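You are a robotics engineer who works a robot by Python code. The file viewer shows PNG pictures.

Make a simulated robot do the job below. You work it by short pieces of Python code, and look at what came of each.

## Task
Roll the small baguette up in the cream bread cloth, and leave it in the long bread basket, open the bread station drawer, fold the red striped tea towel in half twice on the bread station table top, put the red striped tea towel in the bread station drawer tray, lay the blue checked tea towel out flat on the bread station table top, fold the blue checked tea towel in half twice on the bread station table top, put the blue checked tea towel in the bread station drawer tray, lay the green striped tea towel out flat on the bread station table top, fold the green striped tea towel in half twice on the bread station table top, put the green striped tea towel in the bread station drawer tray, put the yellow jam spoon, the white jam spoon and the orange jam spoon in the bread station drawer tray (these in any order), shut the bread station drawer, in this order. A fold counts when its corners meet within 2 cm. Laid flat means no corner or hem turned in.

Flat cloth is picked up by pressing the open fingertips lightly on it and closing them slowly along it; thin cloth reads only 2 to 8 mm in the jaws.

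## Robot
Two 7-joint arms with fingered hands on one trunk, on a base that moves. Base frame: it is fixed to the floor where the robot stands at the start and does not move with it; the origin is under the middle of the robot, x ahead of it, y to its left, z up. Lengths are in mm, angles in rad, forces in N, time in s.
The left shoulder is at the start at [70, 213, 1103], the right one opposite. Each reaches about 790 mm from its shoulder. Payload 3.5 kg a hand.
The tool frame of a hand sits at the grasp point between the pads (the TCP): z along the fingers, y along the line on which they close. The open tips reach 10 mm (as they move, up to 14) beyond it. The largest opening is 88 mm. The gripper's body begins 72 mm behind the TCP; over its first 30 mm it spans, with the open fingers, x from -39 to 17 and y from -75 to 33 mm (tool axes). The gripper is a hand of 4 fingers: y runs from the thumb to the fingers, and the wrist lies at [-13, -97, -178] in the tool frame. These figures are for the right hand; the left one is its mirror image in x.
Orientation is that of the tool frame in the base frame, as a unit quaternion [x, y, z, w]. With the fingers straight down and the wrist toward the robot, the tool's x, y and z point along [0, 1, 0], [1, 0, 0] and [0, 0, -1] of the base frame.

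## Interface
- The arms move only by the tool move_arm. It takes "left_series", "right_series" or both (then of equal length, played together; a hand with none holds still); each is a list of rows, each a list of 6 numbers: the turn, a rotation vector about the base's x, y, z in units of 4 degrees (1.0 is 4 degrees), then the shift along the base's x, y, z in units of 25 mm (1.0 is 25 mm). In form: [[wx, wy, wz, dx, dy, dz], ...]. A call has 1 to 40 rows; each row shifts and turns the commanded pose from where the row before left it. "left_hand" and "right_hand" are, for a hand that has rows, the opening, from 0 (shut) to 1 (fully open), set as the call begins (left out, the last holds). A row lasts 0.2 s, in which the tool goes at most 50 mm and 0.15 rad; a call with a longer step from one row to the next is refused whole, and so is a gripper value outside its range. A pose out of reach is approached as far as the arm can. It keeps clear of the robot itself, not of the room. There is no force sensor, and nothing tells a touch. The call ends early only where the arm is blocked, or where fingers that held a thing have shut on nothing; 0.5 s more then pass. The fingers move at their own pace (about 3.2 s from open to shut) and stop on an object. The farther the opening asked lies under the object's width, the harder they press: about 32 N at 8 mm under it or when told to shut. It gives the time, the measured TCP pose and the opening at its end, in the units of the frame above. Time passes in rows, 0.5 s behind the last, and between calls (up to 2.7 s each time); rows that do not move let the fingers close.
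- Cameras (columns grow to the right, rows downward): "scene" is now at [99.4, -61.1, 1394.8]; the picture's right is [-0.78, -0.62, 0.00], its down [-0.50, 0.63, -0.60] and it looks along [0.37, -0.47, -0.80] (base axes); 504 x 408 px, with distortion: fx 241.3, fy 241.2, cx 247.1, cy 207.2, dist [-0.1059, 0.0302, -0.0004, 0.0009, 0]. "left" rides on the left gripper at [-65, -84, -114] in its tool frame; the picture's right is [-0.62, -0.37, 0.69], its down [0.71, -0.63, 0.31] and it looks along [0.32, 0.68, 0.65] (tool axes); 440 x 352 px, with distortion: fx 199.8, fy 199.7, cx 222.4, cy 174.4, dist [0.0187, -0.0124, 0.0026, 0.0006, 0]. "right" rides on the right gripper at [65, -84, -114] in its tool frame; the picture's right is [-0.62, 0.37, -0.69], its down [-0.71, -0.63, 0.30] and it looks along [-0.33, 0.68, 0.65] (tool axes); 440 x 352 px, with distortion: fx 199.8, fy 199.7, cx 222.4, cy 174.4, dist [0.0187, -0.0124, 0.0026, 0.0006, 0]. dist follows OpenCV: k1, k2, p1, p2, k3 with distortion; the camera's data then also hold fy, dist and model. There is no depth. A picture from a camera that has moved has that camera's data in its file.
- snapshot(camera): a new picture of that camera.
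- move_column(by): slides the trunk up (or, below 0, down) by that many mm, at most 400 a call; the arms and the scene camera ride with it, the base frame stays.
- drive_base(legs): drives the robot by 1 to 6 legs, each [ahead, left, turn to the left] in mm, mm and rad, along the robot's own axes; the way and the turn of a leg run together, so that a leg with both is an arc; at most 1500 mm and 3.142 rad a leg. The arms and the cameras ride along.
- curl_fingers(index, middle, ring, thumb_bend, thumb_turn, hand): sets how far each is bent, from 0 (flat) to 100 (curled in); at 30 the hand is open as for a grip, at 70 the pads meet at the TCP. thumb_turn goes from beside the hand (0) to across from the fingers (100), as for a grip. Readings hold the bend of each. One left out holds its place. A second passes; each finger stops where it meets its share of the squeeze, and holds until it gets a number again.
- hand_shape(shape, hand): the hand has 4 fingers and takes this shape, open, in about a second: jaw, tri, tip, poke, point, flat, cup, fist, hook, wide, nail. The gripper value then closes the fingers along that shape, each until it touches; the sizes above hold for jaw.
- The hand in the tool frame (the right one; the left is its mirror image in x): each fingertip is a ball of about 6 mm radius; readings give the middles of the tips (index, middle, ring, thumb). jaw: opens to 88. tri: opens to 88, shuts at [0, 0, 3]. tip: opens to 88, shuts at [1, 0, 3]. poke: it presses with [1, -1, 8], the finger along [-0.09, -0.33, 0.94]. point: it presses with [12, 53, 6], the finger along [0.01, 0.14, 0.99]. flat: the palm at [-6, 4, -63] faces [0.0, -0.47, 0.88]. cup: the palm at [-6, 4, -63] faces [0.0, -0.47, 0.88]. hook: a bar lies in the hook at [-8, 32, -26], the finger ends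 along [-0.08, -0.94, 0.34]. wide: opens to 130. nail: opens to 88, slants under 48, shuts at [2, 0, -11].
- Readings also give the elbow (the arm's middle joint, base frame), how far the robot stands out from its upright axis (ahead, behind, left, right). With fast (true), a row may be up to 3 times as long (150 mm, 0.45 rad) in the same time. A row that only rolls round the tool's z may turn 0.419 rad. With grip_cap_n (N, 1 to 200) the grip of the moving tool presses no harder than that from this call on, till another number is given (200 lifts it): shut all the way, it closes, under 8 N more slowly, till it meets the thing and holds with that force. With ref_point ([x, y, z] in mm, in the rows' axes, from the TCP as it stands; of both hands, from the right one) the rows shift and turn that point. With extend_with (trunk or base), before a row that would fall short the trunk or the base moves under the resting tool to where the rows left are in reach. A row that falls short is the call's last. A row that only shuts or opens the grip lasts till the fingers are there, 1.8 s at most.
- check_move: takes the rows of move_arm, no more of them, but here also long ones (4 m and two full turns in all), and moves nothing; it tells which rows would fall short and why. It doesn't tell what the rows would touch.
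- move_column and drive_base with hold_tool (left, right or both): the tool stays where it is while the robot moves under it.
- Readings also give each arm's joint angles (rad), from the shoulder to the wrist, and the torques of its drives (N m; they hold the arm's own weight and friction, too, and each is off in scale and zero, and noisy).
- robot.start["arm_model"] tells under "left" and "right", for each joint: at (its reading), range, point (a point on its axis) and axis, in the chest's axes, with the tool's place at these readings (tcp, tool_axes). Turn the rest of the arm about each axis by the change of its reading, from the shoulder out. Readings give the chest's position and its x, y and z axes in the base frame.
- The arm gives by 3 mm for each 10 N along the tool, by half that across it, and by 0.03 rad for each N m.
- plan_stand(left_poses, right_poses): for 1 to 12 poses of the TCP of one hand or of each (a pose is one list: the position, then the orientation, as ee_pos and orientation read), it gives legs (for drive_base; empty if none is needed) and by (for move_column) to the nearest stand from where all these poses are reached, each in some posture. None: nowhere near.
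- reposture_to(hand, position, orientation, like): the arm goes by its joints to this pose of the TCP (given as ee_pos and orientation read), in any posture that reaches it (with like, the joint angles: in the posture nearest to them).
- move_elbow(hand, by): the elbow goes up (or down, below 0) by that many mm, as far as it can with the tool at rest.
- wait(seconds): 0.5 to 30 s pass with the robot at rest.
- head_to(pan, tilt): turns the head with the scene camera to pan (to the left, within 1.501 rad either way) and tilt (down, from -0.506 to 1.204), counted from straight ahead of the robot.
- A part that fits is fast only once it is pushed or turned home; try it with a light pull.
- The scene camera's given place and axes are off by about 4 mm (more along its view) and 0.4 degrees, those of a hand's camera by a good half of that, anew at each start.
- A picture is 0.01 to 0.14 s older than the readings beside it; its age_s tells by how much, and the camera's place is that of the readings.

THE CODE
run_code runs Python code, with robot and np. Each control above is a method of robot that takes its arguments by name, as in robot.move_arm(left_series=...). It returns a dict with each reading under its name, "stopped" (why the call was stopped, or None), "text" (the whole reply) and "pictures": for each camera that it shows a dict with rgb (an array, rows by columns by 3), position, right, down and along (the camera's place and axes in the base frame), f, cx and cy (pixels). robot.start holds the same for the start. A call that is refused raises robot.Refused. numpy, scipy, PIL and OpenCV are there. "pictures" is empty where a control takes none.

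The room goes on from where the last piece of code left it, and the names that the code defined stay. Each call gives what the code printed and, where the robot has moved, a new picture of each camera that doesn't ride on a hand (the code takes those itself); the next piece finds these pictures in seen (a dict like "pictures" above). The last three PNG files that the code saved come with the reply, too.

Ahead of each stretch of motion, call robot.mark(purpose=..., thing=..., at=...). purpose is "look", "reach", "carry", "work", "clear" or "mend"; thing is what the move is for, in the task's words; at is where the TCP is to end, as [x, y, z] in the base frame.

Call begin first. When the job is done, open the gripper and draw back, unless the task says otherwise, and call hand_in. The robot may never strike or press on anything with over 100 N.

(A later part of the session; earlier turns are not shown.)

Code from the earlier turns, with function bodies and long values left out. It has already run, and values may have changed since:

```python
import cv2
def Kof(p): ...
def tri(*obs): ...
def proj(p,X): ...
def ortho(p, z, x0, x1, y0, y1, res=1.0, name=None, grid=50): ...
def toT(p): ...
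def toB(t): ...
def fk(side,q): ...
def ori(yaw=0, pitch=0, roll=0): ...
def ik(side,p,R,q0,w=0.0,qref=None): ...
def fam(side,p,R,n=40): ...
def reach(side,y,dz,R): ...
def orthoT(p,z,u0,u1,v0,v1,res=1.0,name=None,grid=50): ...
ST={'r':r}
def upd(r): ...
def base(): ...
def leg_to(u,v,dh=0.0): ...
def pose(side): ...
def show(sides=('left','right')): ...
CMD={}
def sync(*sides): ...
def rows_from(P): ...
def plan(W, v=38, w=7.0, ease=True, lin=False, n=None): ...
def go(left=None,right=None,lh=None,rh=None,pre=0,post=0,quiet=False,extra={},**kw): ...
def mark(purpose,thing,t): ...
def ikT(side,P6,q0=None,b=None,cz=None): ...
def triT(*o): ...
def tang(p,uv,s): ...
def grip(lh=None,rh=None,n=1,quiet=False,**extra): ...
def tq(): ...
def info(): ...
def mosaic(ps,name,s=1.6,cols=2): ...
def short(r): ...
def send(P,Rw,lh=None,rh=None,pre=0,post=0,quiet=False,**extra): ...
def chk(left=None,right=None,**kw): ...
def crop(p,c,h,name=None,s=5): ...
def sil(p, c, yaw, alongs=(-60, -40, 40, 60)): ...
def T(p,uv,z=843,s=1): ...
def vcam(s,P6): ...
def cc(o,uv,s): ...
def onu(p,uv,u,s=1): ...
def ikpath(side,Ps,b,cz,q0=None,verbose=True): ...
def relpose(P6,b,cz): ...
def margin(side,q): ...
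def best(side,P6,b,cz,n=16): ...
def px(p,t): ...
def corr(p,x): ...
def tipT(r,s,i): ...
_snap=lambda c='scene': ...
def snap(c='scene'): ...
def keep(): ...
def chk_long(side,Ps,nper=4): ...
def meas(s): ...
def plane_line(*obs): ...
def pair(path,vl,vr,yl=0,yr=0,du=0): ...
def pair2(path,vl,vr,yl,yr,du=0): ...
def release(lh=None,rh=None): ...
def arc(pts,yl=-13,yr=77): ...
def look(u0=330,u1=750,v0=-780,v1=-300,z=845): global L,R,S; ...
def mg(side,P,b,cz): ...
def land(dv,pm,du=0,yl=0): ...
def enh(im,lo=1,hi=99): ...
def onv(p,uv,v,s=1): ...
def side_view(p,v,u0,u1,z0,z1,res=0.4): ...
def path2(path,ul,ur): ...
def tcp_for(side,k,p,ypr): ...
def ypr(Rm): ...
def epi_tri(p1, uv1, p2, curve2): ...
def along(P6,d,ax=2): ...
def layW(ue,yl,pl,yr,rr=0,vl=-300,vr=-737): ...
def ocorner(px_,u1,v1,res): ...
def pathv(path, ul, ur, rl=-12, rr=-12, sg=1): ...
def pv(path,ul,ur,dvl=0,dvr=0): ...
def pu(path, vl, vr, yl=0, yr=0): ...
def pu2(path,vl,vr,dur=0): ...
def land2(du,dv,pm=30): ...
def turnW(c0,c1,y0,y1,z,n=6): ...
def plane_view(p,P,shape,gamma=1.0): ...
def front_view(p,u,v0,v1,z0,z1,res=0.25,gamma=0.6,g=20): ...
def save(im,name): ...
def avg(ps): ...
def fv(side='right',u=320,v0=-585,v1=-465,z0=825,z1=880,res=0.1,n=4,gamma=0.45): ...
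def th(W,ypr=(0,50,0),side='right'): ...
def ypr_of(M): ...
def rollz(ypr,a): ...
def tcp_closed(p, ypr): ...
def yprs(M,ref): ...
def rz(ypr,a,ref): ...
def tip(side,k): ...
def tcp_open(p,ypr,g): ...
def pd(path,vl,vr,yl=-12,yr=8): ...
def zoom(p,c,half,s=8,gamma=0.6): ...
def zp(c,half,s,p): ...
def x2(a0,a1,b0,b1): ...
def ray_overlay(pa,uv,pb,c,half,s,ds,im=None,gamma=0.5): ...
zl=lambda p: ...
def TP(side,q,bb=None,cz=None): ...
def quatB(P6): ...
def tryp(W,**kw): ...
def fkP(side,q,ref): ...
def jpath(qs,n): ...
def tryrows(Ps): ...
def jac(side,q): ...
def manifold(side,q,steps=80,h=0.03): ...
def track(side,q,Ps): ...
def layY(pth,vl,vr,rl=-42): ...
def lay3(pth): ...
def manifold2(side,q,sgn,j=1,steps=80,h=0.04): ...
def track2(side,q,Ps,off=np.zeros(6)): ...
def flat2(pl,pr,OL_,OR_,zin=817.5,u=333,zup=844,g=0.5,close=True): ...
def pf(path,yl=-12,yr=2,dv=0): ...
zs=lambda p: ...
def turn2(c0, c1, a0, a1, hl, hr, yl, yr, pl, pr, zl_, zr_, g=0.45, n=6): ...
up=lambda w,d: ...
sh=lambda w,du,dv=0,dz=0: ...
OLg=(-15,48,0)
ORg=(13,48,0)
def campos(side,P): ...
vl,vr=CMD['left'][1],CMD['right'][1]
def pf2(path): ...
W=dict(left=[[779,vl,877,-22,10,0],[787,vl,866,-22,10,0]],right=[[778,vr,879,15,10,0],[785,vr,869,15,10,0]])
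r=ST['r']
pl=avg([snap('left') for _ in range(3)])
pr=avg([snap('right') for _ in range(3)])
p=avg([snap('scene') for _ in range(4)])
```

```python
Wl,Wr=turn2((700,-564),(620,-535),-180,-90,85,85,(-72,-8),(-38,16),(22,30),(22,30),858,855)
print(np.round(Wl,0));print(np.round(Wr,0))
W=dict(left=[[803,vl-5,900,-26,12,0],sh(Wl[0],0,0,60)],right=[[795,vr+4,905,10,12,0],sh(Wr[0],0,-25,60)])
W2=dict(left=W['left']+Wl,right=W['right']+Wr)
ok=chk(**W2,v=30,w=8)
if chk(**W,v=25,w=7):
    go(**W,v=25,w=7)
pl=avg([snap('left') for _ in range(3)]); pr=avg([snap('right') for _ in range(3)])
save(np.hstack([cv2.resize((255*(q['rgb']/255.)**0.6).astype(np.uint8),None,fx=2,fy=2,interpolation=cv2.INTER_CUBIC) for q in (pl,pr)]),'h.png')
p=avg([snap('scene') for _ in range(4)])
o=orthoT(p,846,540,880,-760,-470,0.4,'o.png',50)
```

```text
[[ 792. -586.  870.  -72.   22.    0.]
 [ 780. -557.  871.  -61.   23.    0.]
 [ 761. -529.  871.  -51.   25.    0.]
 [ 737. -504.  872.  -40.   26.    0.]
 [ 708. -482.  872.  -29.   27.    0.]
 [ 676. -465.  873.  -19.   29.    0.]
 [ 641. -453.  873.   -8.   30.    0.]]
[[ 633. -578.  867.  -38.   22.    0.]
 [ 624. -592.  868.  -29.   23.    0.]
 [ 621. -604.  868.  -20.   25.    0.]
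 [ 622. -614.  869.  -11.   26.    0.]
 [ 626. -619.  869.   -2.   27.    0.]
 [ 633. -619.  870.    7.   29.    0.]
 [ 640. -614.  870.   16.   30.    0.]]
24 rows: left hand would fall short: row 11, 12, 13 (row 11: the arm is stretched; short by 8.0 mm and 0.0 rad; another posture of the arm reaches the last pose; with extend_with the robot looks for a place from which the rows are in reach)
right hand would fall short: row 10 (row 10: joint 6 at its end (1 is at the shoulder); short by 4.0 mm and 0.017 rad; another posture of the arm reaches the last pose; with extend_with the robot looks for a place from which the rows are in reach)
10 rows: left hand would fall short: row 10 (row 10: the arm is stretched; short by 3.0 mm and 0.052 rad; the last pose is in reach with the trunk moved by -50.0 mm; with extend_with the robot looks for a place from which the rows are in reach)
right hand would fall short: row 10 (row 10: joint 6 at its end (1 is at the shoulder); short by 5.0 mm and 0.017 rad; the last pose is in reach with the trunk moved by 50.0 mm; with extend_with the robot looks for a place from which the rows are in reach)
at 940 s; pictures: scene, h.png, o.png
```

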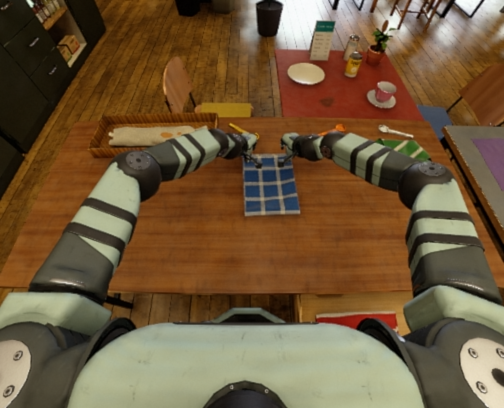

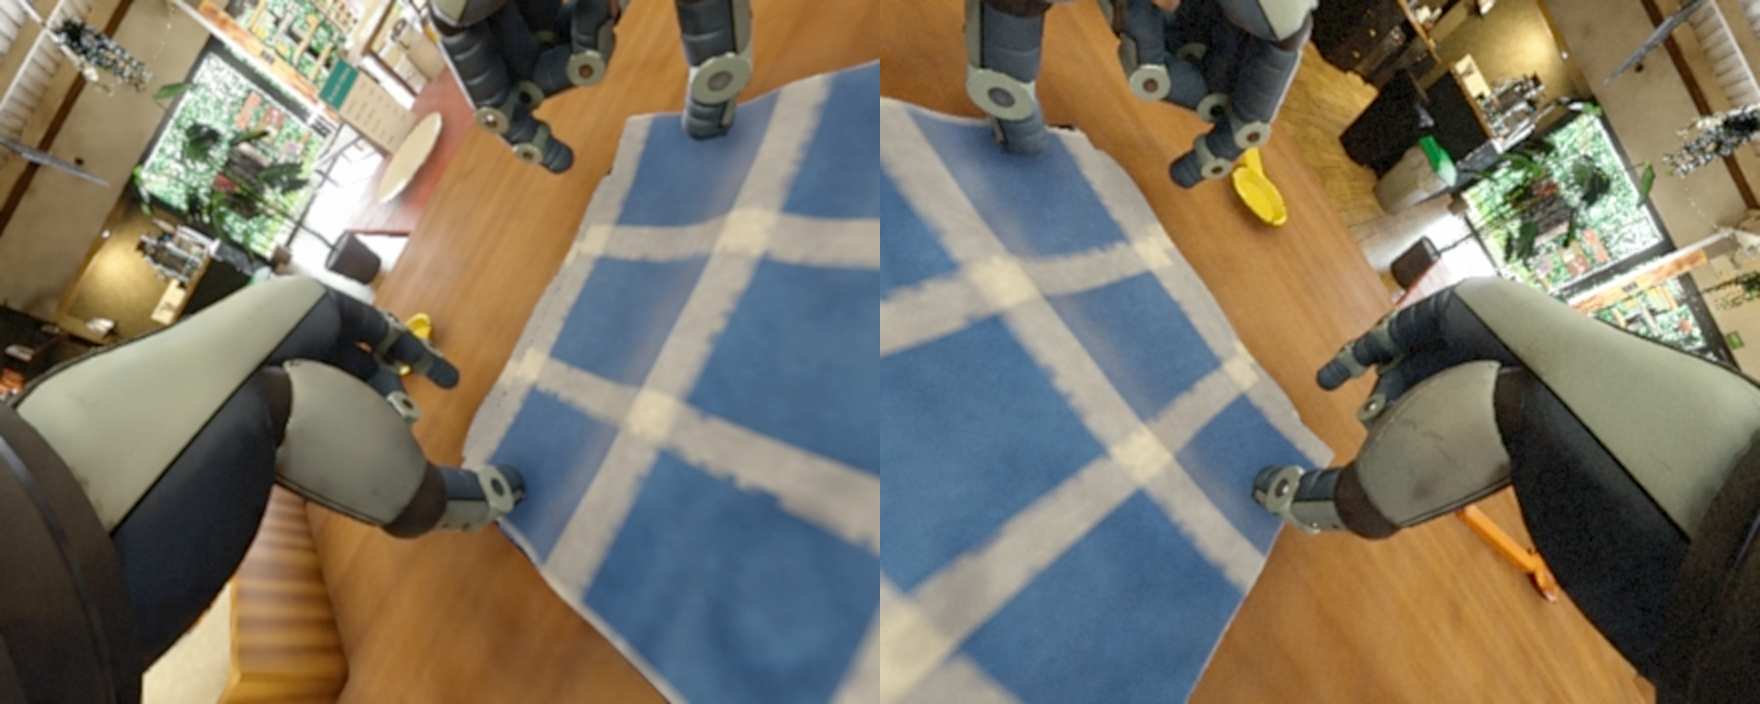

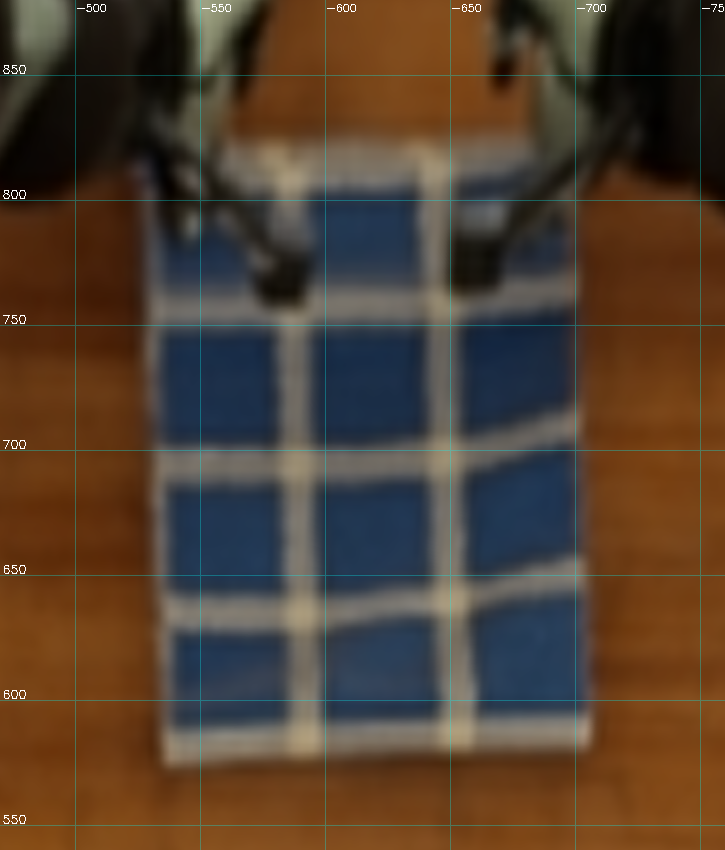

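```python
for yl0,yr0,pl0,pr0 in [(-60,-28,28,18),(-55,-22,28,18),(-50,-20,28,14),(-60,-25,32,10)]:
    Wl,Wr=turn2((697,-564),(620,-535),-180,-90,82,82,(yl0,0),(yr0,24),(pl0,30),(pr0,28),858,855)
    W=dict(left=[[803,vl-5,900,-26,12,0],sh(Wl[0],0,0,50)],right=[[795,vr+4,905,10,12,0],sh(Wr[0],0,-25,50)])
    W2=dict(left=W['left']+Wl,right=W['right']+Wr)
    print(yl0,yr0,pl0,pr0)
    if chk(**W2,v=30,w=8): break
else: W=None
if W and chk(**W,v=25,w=7):
    go(**W,v=25,w=7)
    pl=avg([snap('left') for _ in range(3)]); pr=avg([snap('right') for _ in range(3)])
    save(np.hstack([cv2.resize((255*(q['rgb']/255.)**0.6).astype(np.uint8),None,fx=2,fy=2,interpolation=cv2.INTER_CUBIC) for q in (pl,pr)]),'h.png')
    p=avg([snap('scene') for _ in range(4)])
    o=orthoT(p,846,540,880,-760,-470,0.4,'o.png',50)
```

```text
-60 -28 28 18
20 rows: every row is in reach
10 rows: every row is in reach
t 943.2 stopped None base [ 122.51 -539.57    0.  ] chest z 1222.6
  left [ 791.3 -583.3  922. ] ypr [-59.9  28.1  -0.1] gap 40.1 bend [52.0, 93.0, 95.0, 52.0, 100.0] elbow [ 477. -305. 1159.] q [ 1.4   0.16  1.05  0.77 -0.14 -0.4  -1.47]
  right [ 636.2 -599.3  915.7] ypr [-28.   18.1  -0.2] gap 39.1 bend [51.0, 93.0, 95.0, 52.0, 100.0] elbow [ 380. -762.  996.] q [ 0.63  0.1   2.37  1.69  1.22  2.   -0.81]
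   err left [ 1.5 -0.6 -0.3  0.1  0.1 -0.1]
   err right [ 0.2  0.8  0.3 -0.   0.1 -0.2]
at 943 s; pictures: scene, h.png, o.png
```

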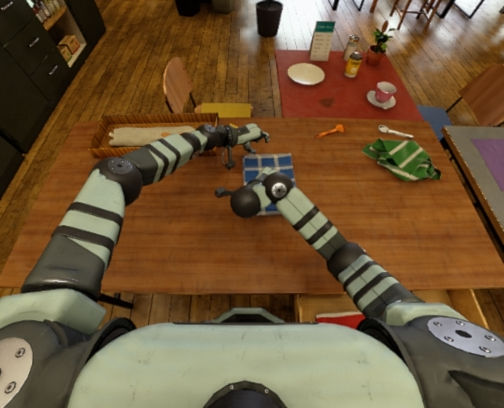

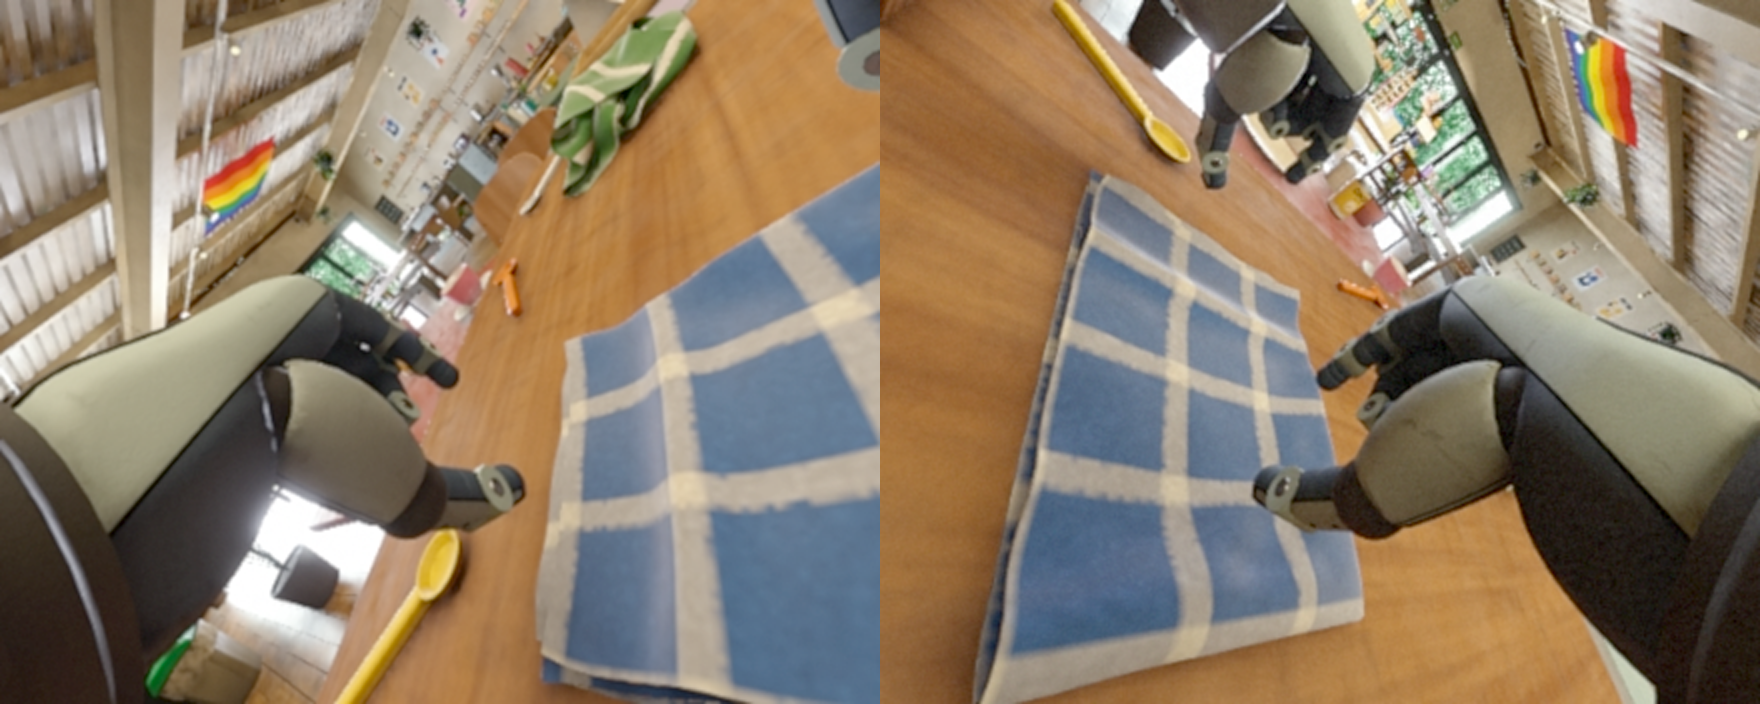

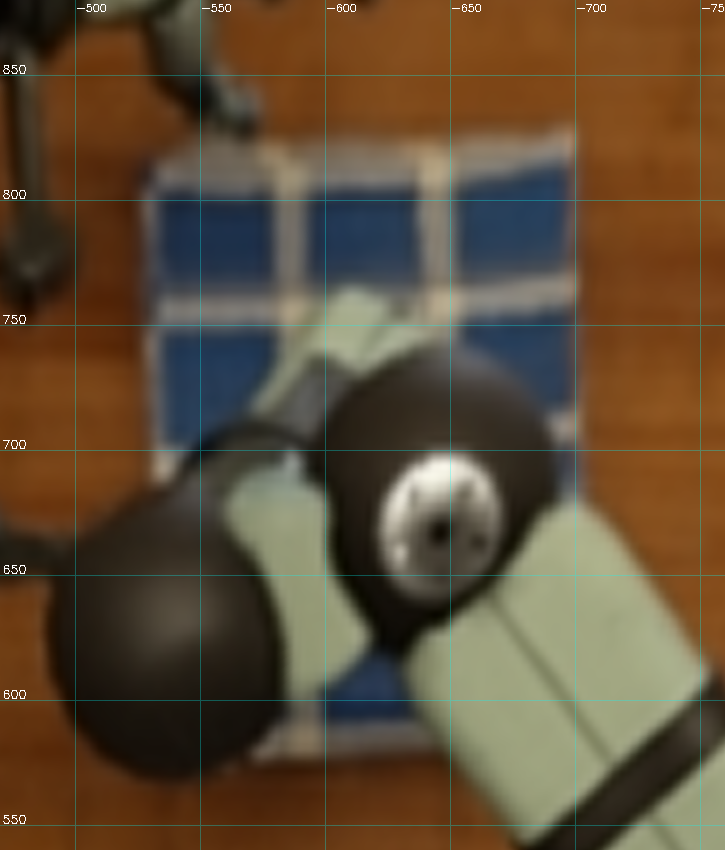

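```python
pl=avg([snap('left') for _ in range(6)]); pr=avg([snap('right') for _ in range(6)])
a=zoom(pl,(292,322),40,10); b=zoom(pr,(110,100),40,10)
save(np.hstack([a,b]),'z.png')
for pt in [(271,329),(271,320),(272,343)]:
    print([T(pl,pt,z) for z in (845,850,856)])
o=orthoT(pr,850,560,850,-720,-500,0.35,'o.png',50)
```

```text
[array([ 816.5, -530. ,  845. ]), array([ 811.2, -529.1,  850. ]), array([ 804.9, -528. ,  856. ])]
[array([ 817.8, -535.8,  845. ]), array([ 812.5, -534.7,  850. ]), array([ 806.1, -533.4,  856. ])]
[array([ 813.6, -521.7,  845. ]), array([ 808.4, -521.1,  850. ]), array([ 802.3, -520.4,  856. ])]
at 943 s; pictures: z.png, o.png
```

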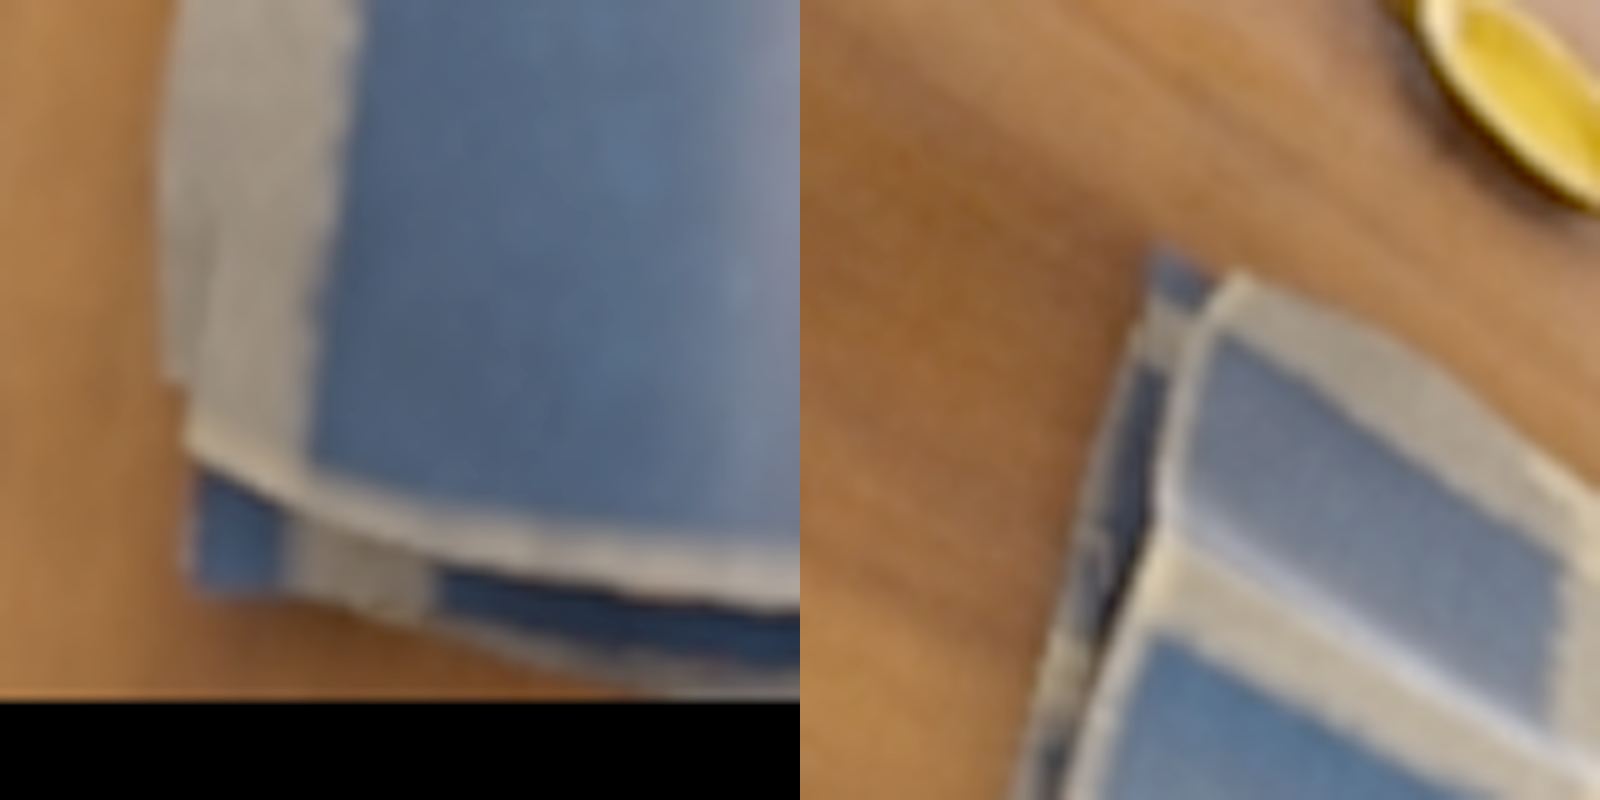

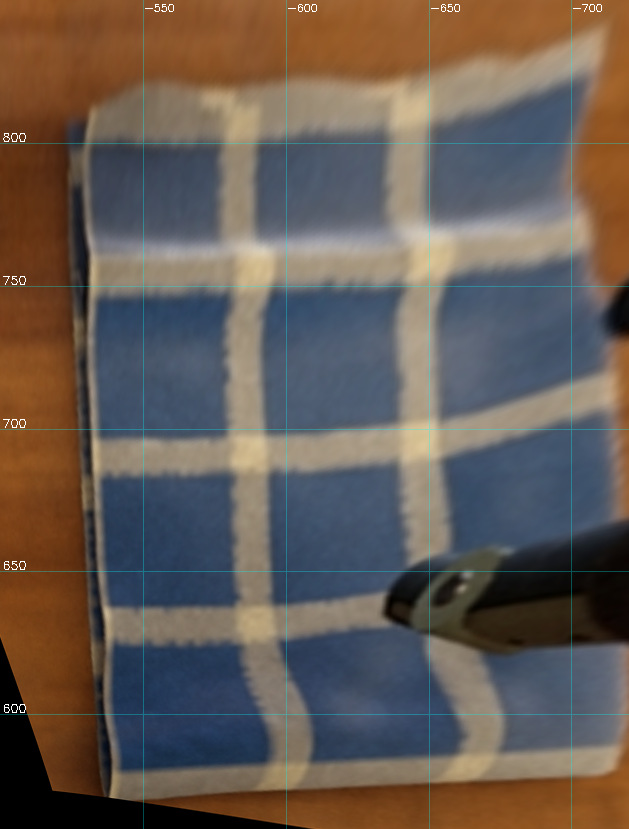

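```python
c1=triT((pl,zp((292,322),40,10,(187,438)),1),(pr,zp((110,100),40,10,(440,274)),1))
c2=triT((pl,zp((292,322),40,10,(195,595)),1),(pr,zp((110,100),40,10,(355,243)),1))
print(c1,c2, np.linalg.norm(c1[0]-c2[0]))
c3=T(pl,zp((292,322),40,10,(165,382)),c1[0][2]-4);print(c3,np.linalg.norm(c3-c2[0]))
print(np.round(Wl,0),np.round(Wr,0))
```

```text
(array([ 811.8, -531.8,  850. ]), [0.8, 0.8]) (array([ 812.3, -523.3,  846.6]), [1.1, 1.1]) 9.168424073961667
[ 819.4 -535.2  846. ] 13.870111751532592
[[ 790. -583.  872.  -60.   28.    0.]
 [ 777. -554.  872.  -50.   28.    0.]
 [ 759. -527.  873.  -40.   29.    0.]
 [ 735. -502.  873.  -30.   29.    0.]
 [ 707. -481.  873.  -20.   29.    0.]
 [ 675. -464.  873.  -10.   30.    0.]
 [ 641. -453.  873.    0.   30.    0.]] [[ 636. -575.  865.  -28.   18.    0.]
 [ 627. -588.  866.  -19.   20.    0.]
 [ 623. -600.  867.  -11.   21.    0.]
 [ 623. -608.  867.   -2.   23.    0.]
 [ 627. -613.  868.    7.   25.    0.]
 [ 633. -613.  869.   15.   26.    0.]
 [ 640. -608.  869.   24.   28.    0.]]
at 943 s; pictures: none, as the robot has not moved
```

```python
Wl,Wr=turn2((696,-563),(612,-545),-178,-90,83,83,(-60,0),(-28,22),(28,30),(18,28),851.5,849.5)
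W2=dict(left=[up(Wl[0],10)]+Wl,right=[up(Wr[0],10)]+Wr)
if chk(**W2,v=18,w=5):
    mark('reach','blue checked tea towel',Wl[0])
    go(left=[up(Wl[0],10),Wl[0]],right=[up(Wr[0],10),Wr[0]],v=14)
    r=ST['r']; print(r['left_fingertips'][3],r['right_fingertips'][3],tip('left',3),tip('right',3))
    mark('carry','blue checked tea towel',Wl[-1])
    go(left=Wl[1:],right=Wr[1:],v=16,w=5)
    r=ST['r']; print(r['left_fingertips'][3],r['right_fingertips'][3],tip('left',3),tip('right',3))
    pl=avg([snap('left') for _ in range(3)]); pr=avg([snap('right') for _ in range(3)])
    save(np.hstack([cv2.resize((255*(q['rgb']/255.)**0.6).astype(np.uint8),None,fx=2,fy=2,interpolation=cv2.INTER_CUBIC) for q in (pl,pr)]),'h.png')
    p=avg([snap('scene') for _ in range(4)])
    o=orthoT(p,848,520,860,-740,-380,0.4,'o.png',50)
```

```text
17 rows: every row is in reach
t 944.9 stopped None base [ 122.51 -539.57    0.  ] chest z 1222.6
  left [ 792.2 -578.8  867.2] ypr [-59.9  28.2   0. ] gap 39.7 bend [52.0, 93.0, 95.0, 53.0, 100.0] elbow [ 457. -357. 1102.] q [ 1.2  -0.01  1.1   0.34 -0.19 -0.6  -1.52]
  right [ 634.2 -575.2  861.9] ypr [-28.1  18.   -0.1] gap 38.6 bend [51.0, 93.0, 95.0, 52.0, 100.0] elbow [ 405. -770. 1020.] q [ 0.78  0.14  2.    1.53  0.99  1.83 -0.68]
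   err left [2.4 0.  1.4 0.1 0.2 0. ]
   err right [ 0.2  1.8  2.  -0.1  0.  -0.1]
[-0.4, -25.3, 2.1] [-0.3, -25.6, 2.5] [ 781.13 -560.55  853.39] [ 613.24 -564.39  851.61]
t 949.5 stopped None base [ 122.51 -539.57    0.  ] chest z 1222.3
  left [ 633.4 -461.8  868.8] ypr [ 0.3 30.  -0.2] gap 40.5 bend [52.0, 93.0, 95.0, 52.0, 100.0] elbow [ 470. -246. 1187.] q [ 1.52  0.34  0.68  1.92 -0.21  1.43 -0.96]
  right [ 633.  -619.4  866.3] ypr [21.9 27.8  0.1] gap 39.9 bend [51.0, 93.0, 95.0, 51.0, 100.0] elbow [ 482. -733. 1257.] q [ 1.79 -0.07 -0.02  1.9  -0.75  1.12 -0.8 ]
   err left [ 0.3  0.2  2.2  0.3  0.  -0.2]
   err right [ 0.9  0.5  2.5 -0.1 -0.2  0.1]
[1.0, -26.9, 3.3] [-1.3, -27.2, 2.7] [ 611.8  -460.88  852.47] [ 612.3  -629.08  851.22]
at 950 s; pictures: scene, h.png, o.png
```

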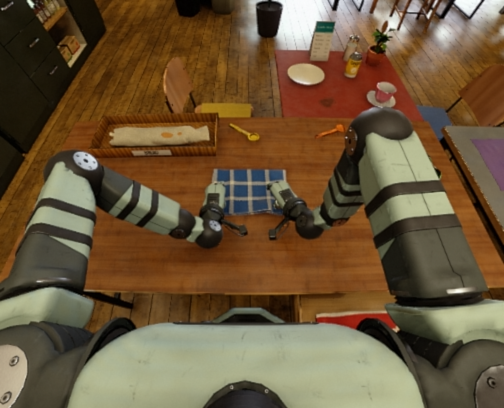

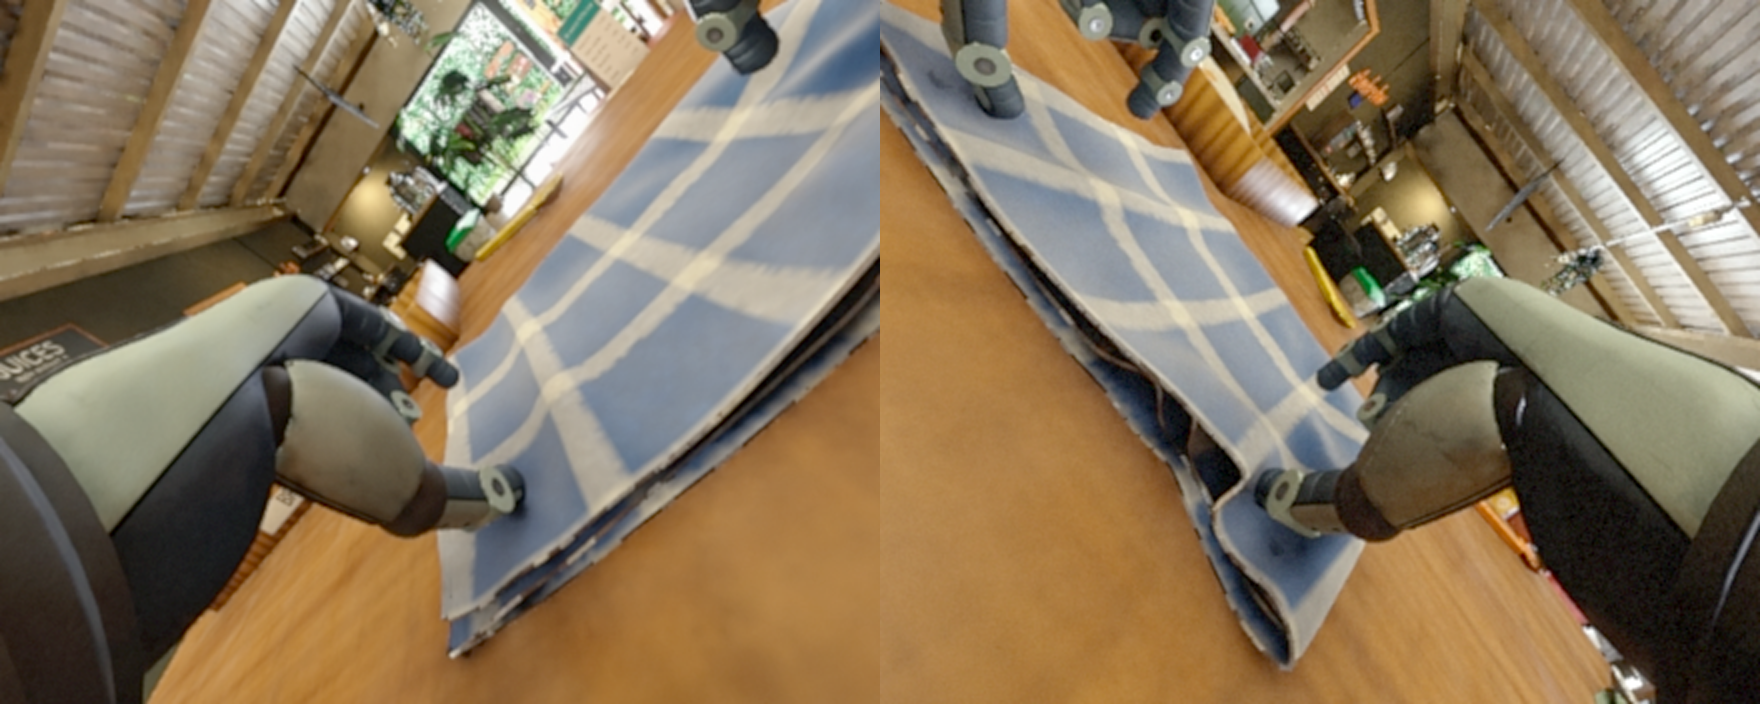

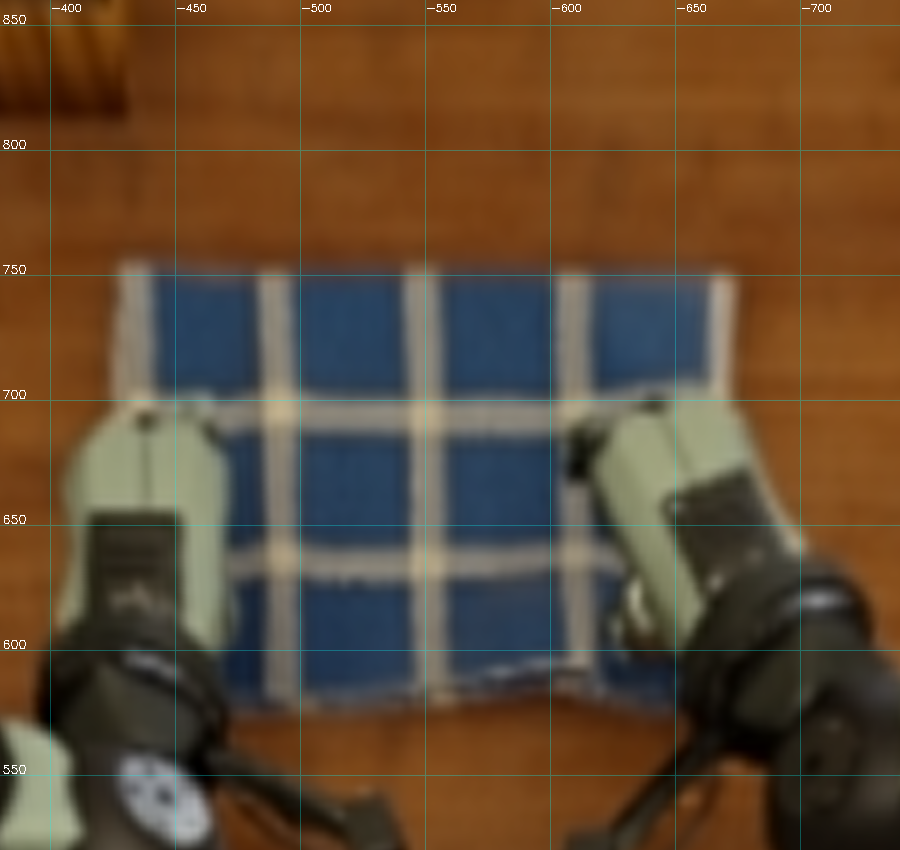

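```python
print(OLg,ORg)
for bu in (-136,-160,-190):
    Wl_,Wr_=flat2(-450,-630,(-14,48,0),(10,48,0))
    print(bu,[round(mg('left',w,[bu,-540,0],1222),2) for w in (Wl_[0],Wl_[-1])],[round(mg('right',w,[bu,-540,0],1222),2) for w in (Wr_[0],Wr_[-1])])
for s,pp in (('left',pl),('right',pr)):
    print(s,[T(pp,uv,z) for uv,z in {'left':[((227,328),845),((223,309),852),((420,170),845)],'right':[((203,333),846),((150,236),845),((60,110),845)]}[s]])
```

```text
(-15, 48, 0) (13, 48, 0)
-136 [0.3, 0.33] [0.16, 0.21]
-160 [0.32, 0.36] [0.22, 0.26]
-190 [0.25, 0.29] [0.42, 0.38]
left [array([ 576.8, -425.7,  845. ]), array([ 582.4, -430.5,  852. ]), array([ 582.4, -551.6,  845. ])]
right [array([ 580.1, -664.4,  846. ]), array([ 588.3, -607.4,  845. ]), array([ 585. , -517.9,  845. ])]
at 950 s; pictures: none, as the robot has not moved
```

```python
b=base(); print(b)
mark('carry','blue checked tea towel',[373,-462,868])
upd(robot.drive_base(legs=[leg_to(b[0]-259,b[1])])); sync(); show()
print(ST['r']['stopped'],tip('left',3),tip('right',3))
pl=avg([snap('left') for _ in range(3)]); pr=avg([snap('right') for _ in range(3)])
save(np.hstack([cv2.resize((255*(q['rgb']/255.)**0.6).astype(np.uint8),None,fx=2,fy=2,interpolation=cv2.INTER_CUBIC) for q in (pl,pr)]),'h.png')
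p=avg([snap('scene') for _ in range(4)])
o=orthoT(p,846,260,560,-740,-380,0.4,'o.png',50)
```

```text
(np.float64(122.50866880149667), np.float64(-539.5657754792137), 0.001999999999999974)
t 955.8 stopped None base [-139.81 -540.13    0.  ] chest z 1221.9
  left [ 371.6 -462.9  867.4] ypr [-0.1 29.9 -0.1] gap 39.9 bend [52.0, 93.0, 95.0, 52.0, 100.0] elbow [ 210. -246. 1185.] q [ 1.52  0.35  0.69  1.91 -0.21  1.42 -0.96]
  right [ 367.8 -620.3  864.3] ypr [21.8 27.3  0.1] gap 43.3 bend [51.0, 93.0, 95.0, 48.0, 99.0] elbow [ 221. -734. 1256.] q [ 1.78 -0.07 -0.02  1.9  -0.75  1.12 -0.8 ]
None [ 351.13 -463.92  853.31] [ 342.73 -628.98  847.59]
at 957 s; pictures: scene, h.png, o.png
```

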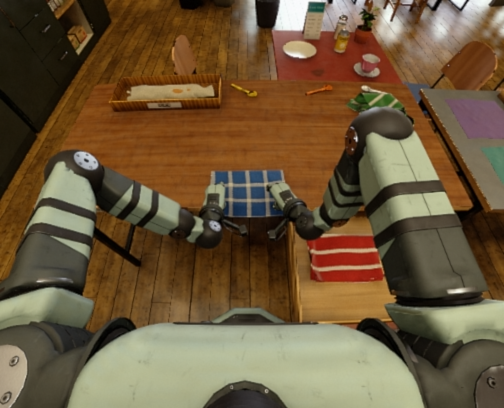

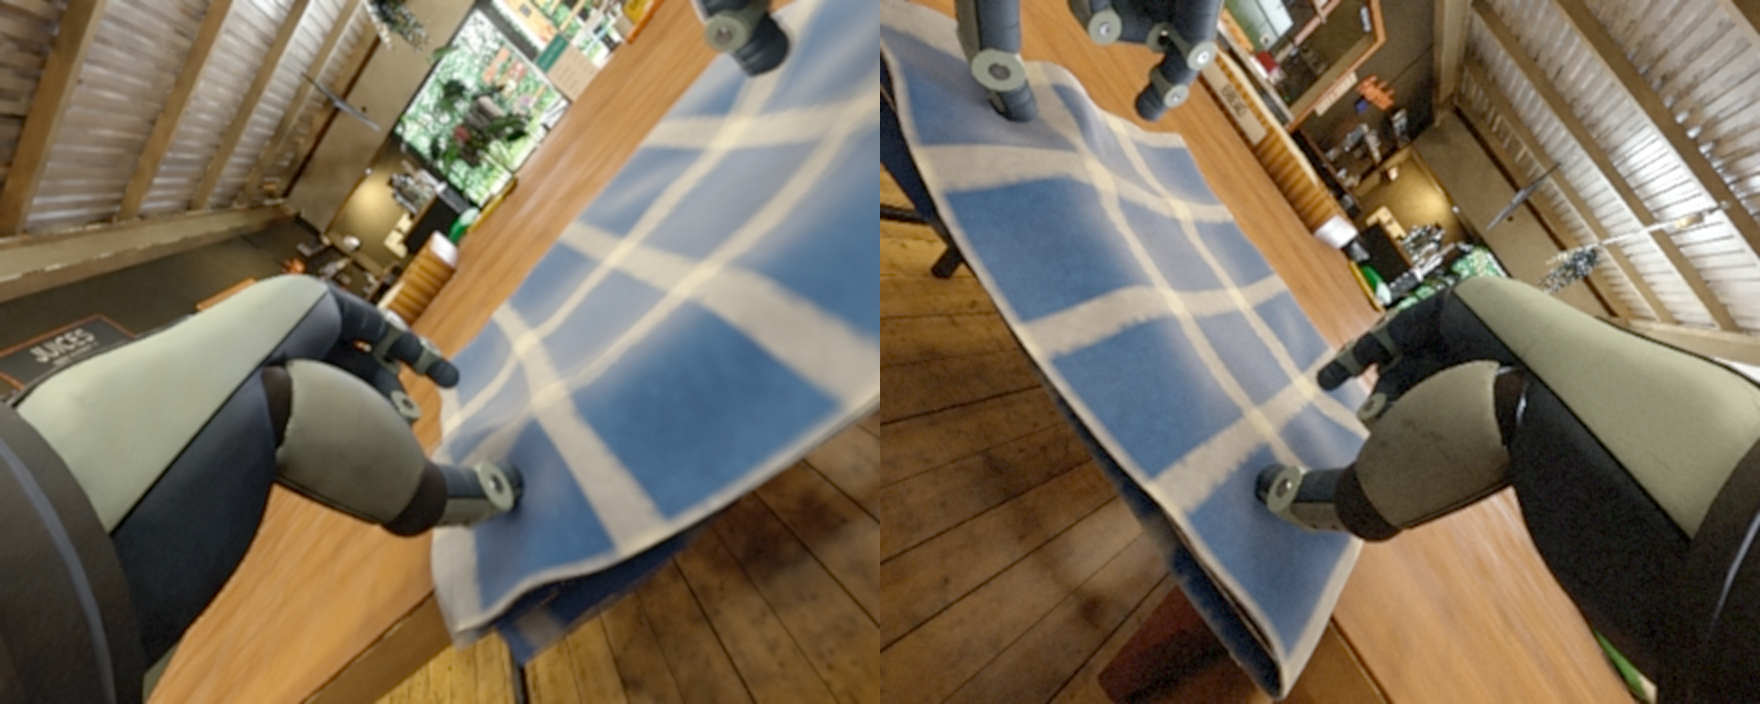

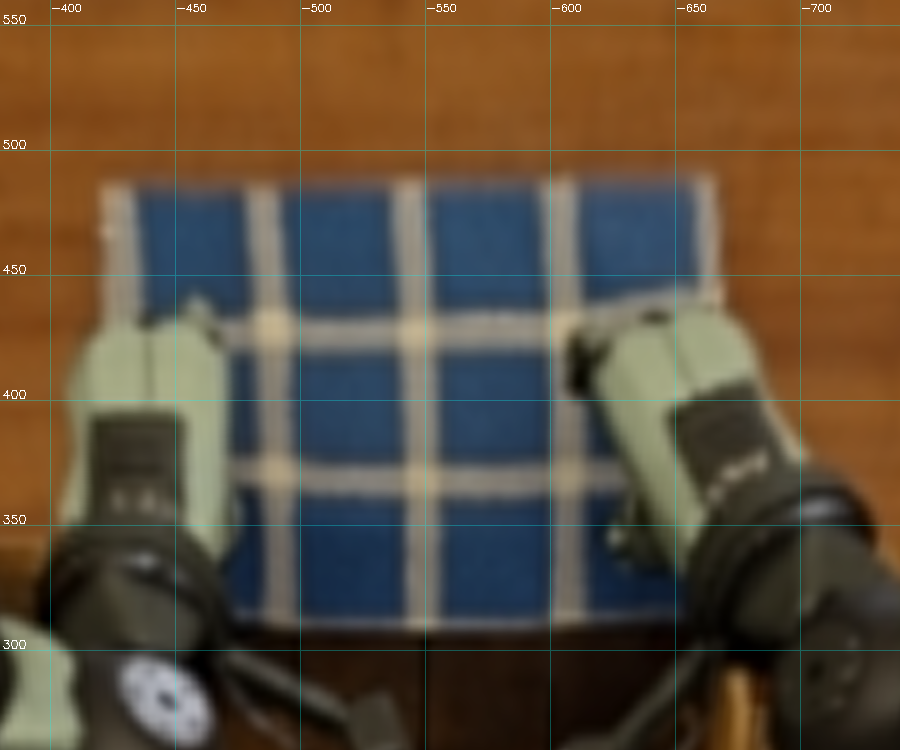

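```python
Ml=manifold2('right',np.array(ST['r']['right_joints']) if 'right_joints' in ST['r'] else None,1) if 'right_joints' in ST['r'] else None
print([k for k in ST['r'].keys()])
mark('reach','blue checked tea towel',[365,-455,890])
W=dict(left=[sh(CMD['left'],1,0,12),[368,-455,890,-10,36,0]],right=[sh(CMD['right'],2,0,14),[368,-622,890,14,32,0]])
if chk(**W,v=14,w=5):
    go(**W,v=14,w=5,lh=0.5,rh=0.5)
    sync()
```

```text
['stopped', 'text', 'time_s', 'left_ee_pos', 'left_orientation', 'left_finger_gap', 'left_shape', 'left_bend', 'left_fingertips', 'left_joint angles', 'left_joint torques', 'left_elbow', 'right_ee_pos', 'right_orientation', 'right_finger_gap', 'right_shape', 'right_bend', 'right_fingertips', 'right_joint angles', 'right_joint torques', 'right_elbow', 'trunk travel left (down, up)', 'robot x, y, heading', 'stands out', 'chest position', 'chest axes', 'head pan, tilt', 'pictures']
5 rows: every row is in reach
t 959.3 stopped None base [-139.91 -540.15    0.  ] chest z 1222.1
  left [ 368.3 -456.3  889.2] ypr [-9.6 36.1 -0.2] gap 44.1 bend [50.0, 93.0, 95.0, 50.0, 100.0] elbow [ 220. -349. 1258.] q [ 1.79 -0.06  0.13  1.99 -0.46  1.46 -0.59]
  right [ 368.3 -623.   889.8] ypr [14.1 32.  -0. ] gap 44.1 bend [50.0, 93.0, 95.0, 50.0, 100.0] elbow [ 220. -745. 1266.] q [ 1.82 -0.02  0.1   1.99 -0.64  1.31 -0.78]
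   err left [ 0.3 -1.3 -0.8  0.4  0.1 -0.2]
   err right [ 0.3 -1.  -0.2  0.1  0.  -0. ]
at 959 s; pictures: scene
```

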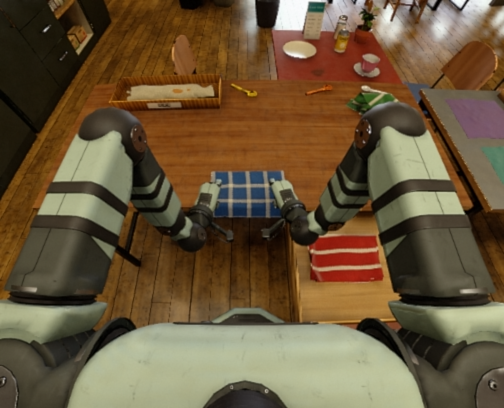

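```python
upd(robot.drive_base(legs=[leg_to(-188,-540)])); sync(); show()
for s in ('left','right'):
    q=np.array(ST['r'][s+'_joint angles'])
    for sg in (1,-1):
        M=manifold2(s,q,sg)
        print(s,sg,[(round(margin(s,m),2),int(fk(s,m)[2][2]) if np.ndim(fk(s,m)[2])==1 else None) for m in M[::8]])
pl=avg([snap('left') for _ in range(4)]); pr=avg([snap('right') for _ in range(4)])
save(np.hstack([cv2.resize((255*(q['rgb']/255.)**0.55).astype(np.uint8),None,fx=2,fy=2,interpolation=cv2.INTER_CUBIC) for q in (pl,pr)]),'h.png')
```

```text
t 960.8 stopped None base [-187.76 -540.49   -0.  ] chest z 1222.1
  left [ 320.  -456.8  889.9] ypr [-9.7 36.2 -0.2] gap 44.1 bend [50.0, 93.0, 95.0, 50.0, 100.0] elbow [ 174. -349. 1258.] q [ 1.79 -0.06  0.13  1.99 -0.46  1.46 -0.59]
  right [ 319.6 -623.8  890.2] ypr [14.  32.  -0.1] gap 44.1 bend [50.0, 93.0, 95.0, 50.0, 100.0] elbow [ 172. -745. 1266.] q [ 1.82 -0.02  0.1   1.99 -0.63  1.31 -0.78]
left 1 [(np.float64(0.35), None), (np.float64(0.35), None), (np.float64(0.35), None), (np.float64(0.36), None), (np.float64(0.35), None), (np.float64(0.34), None), (np.float64(0.31), None), (np.float64(0.24), None), (np.float64(0.05), None), (np.float64(-0.04), None), (np.float64(-0.09), None)]
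left -1 [(np.float64(0.35), None), (np.float64(0.34), None), (np.float64(0.35), None), (np.float64(0.3), None), (np.float64(0.1), None), (np.float64(-0.03), None), (np.float64(-0.03), None), (np.float64(0.03), None), (np.float64(0.12), None), (np.float64(0.21), None), (np.float64(0.3), None)]
right 1 [(np.float64(0.38), None), (np.float64(0.46), None), (np.float64(0.53), None), (np.float64(0.46), None), (np.float64(0.45), None), (np.float64(0.48), None), (np.float64(0.53), None), (np.float64(0.54), None), (np.float64(0.54), None), (np.float64(0.53), None), (np.float64(0.52), None)]
right -1 [(np.float64(0.38), None), (np.float64(0.31), None), (np.float64(0.26), None), (np.float64(0.21), None), (np.float64(0.16), None), (np.float64(0.1), None), (np.float64(0.03), None), (np.float64(-0.06), None), (np.float64(-0.17), None), (np.float64(-0.31), None), (np.float64(-0.45), None)]
at 961 s; pictures: scene, h.png
```

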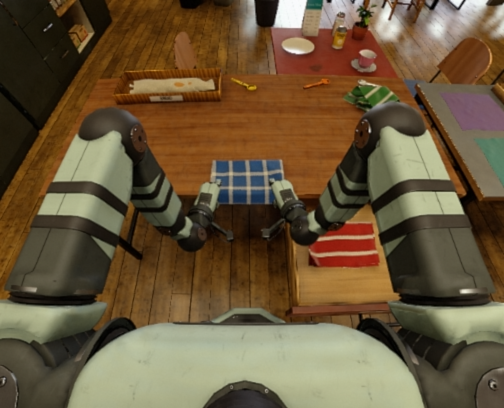

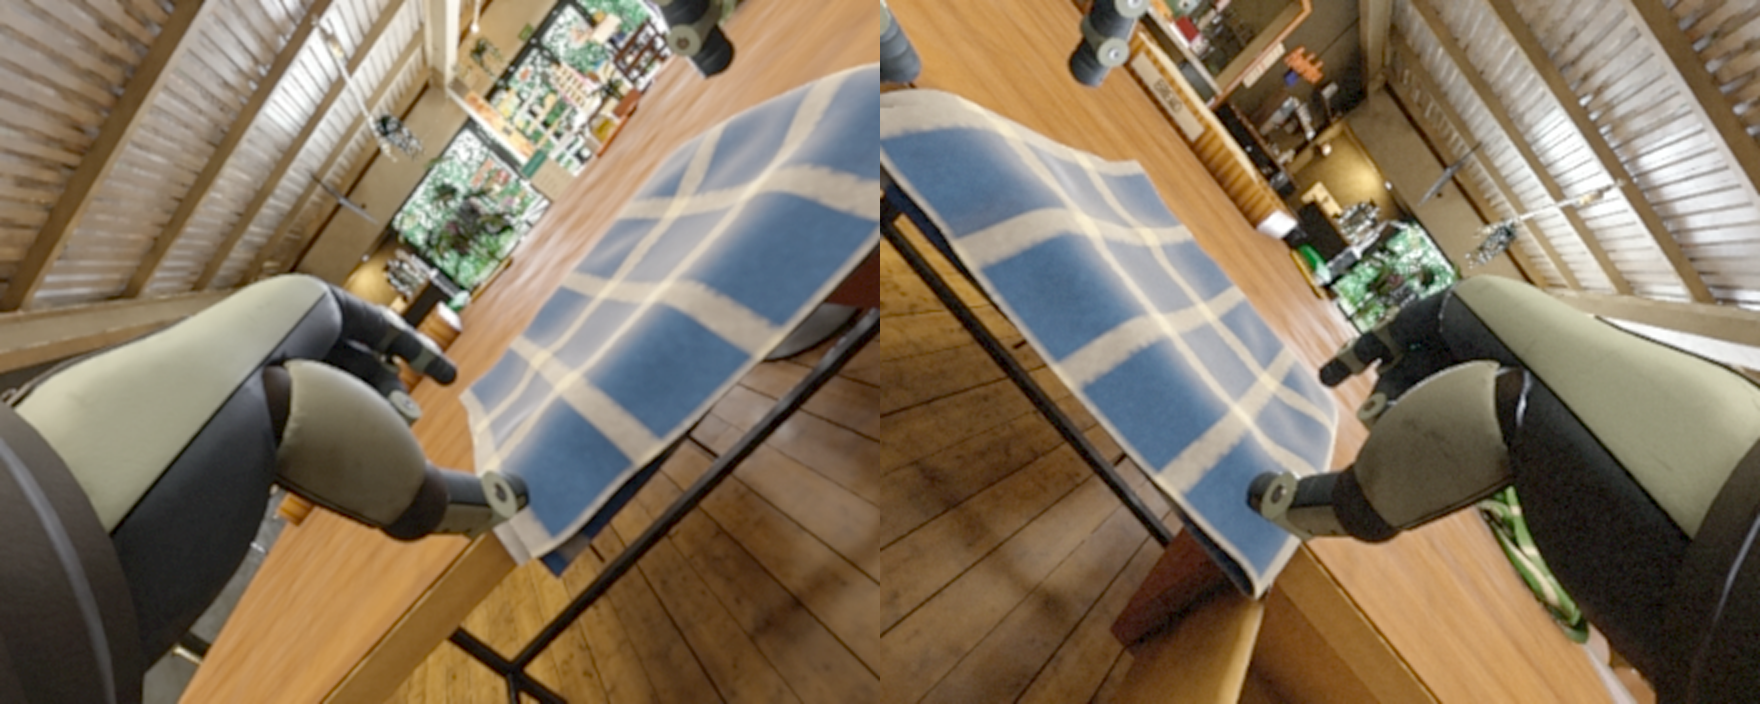

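```python
a=zoom(pl,(275,265),50,8,0.5); b=zoom(pr,(40,100),50,8,0.5)
save(np.hstack([a,b]),'z.png')
for uv in [(279,287),(266,280),(260,282),(310,250),(345,215)]:
    print(uv,[T(pl,uv,z) for z in (842,835,828,820)])
for uv in [(187,299),(170,280),(150,258)]:
    print(uv,[T(pr,uv,z) for z in (842,835,828,820)])
OLg,ORg=(-12,48,0),(10,48,0)
Wl,Wr=flat2(-446,-625,OLg,ORg,zin=814)
pre=dict(left=[tcp_open([292,-446,845],(-12,44,0),.5),tcp_open([298,-446,815],OLg,.5)],right=[tcp_open([292,-625,845],(10,42,0),.5),tcp_open([298,-625,815],ORg,.5)])
chk(left=pre['left']+Wl,right=pre['right']+Wr,v=14,w=5)
```

```text
(279, 287) [array([ 290.3, -444. ,  842. ]), array([ 299.1, -440. ,  835. ]), array([ 307.9, -435.9,  828. ]), array([ 318. , -431.2,  820. ])]
(266, 280) [array([ 304.4, -435.8,  842. ]), array([ 314.4, -431. ,  835. ]), array([ 324.3, -426.3,  828. ]), array([ 335.6, -420.9,  820. ])]
(260, 282) [array([ 307.8, -430. ,  842. ]), array([ 317.9, -424.9,  835. ]), array([ 328.1, -419.7,  828. ]), array([ 339.7, -413.8,  820. ])]
(310, 250) [array([ 294.1, -475.5,  842. ]), array([ 303.2, -473.8,  835. ]), array([ 312.4, -472.1,  828. ]), array([ 322.8, -470.2,  820. ])]
(345, 215) [array([ 294.2, -506.8,  842. ]), array([ 303.3, -507.5,  835. ]), array([ 312.4, -508.3,  828. ]), array([ 322.9, -509.1,  820. ])]
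(187, 299) [array([ 297.6, -660. ,  842. ]), array([ 306.1, -664.7,  835. ]), array([ 314.6, -669.5,  828. ]), array([ 324.3, -674.8,  820. ])]
(170, 280) [array([ 297.1, -641.3,  842. ]), array([ 305.5, -644.7,  835. ]), array([ 314. , -648.1,  828. ]), array([ 323.6, -651.9,  820. ])]
(150, 258) [array([ 296.3, -620. ,  842. ]), array([ 304.7, -621.9,  835. ]), array([ 313.1, -623.8,  828. ]), array([ 322.7, -626. ,  820. ])]
10 rows: every row is in reach
at 961 s; pictures: scene, z.png
```

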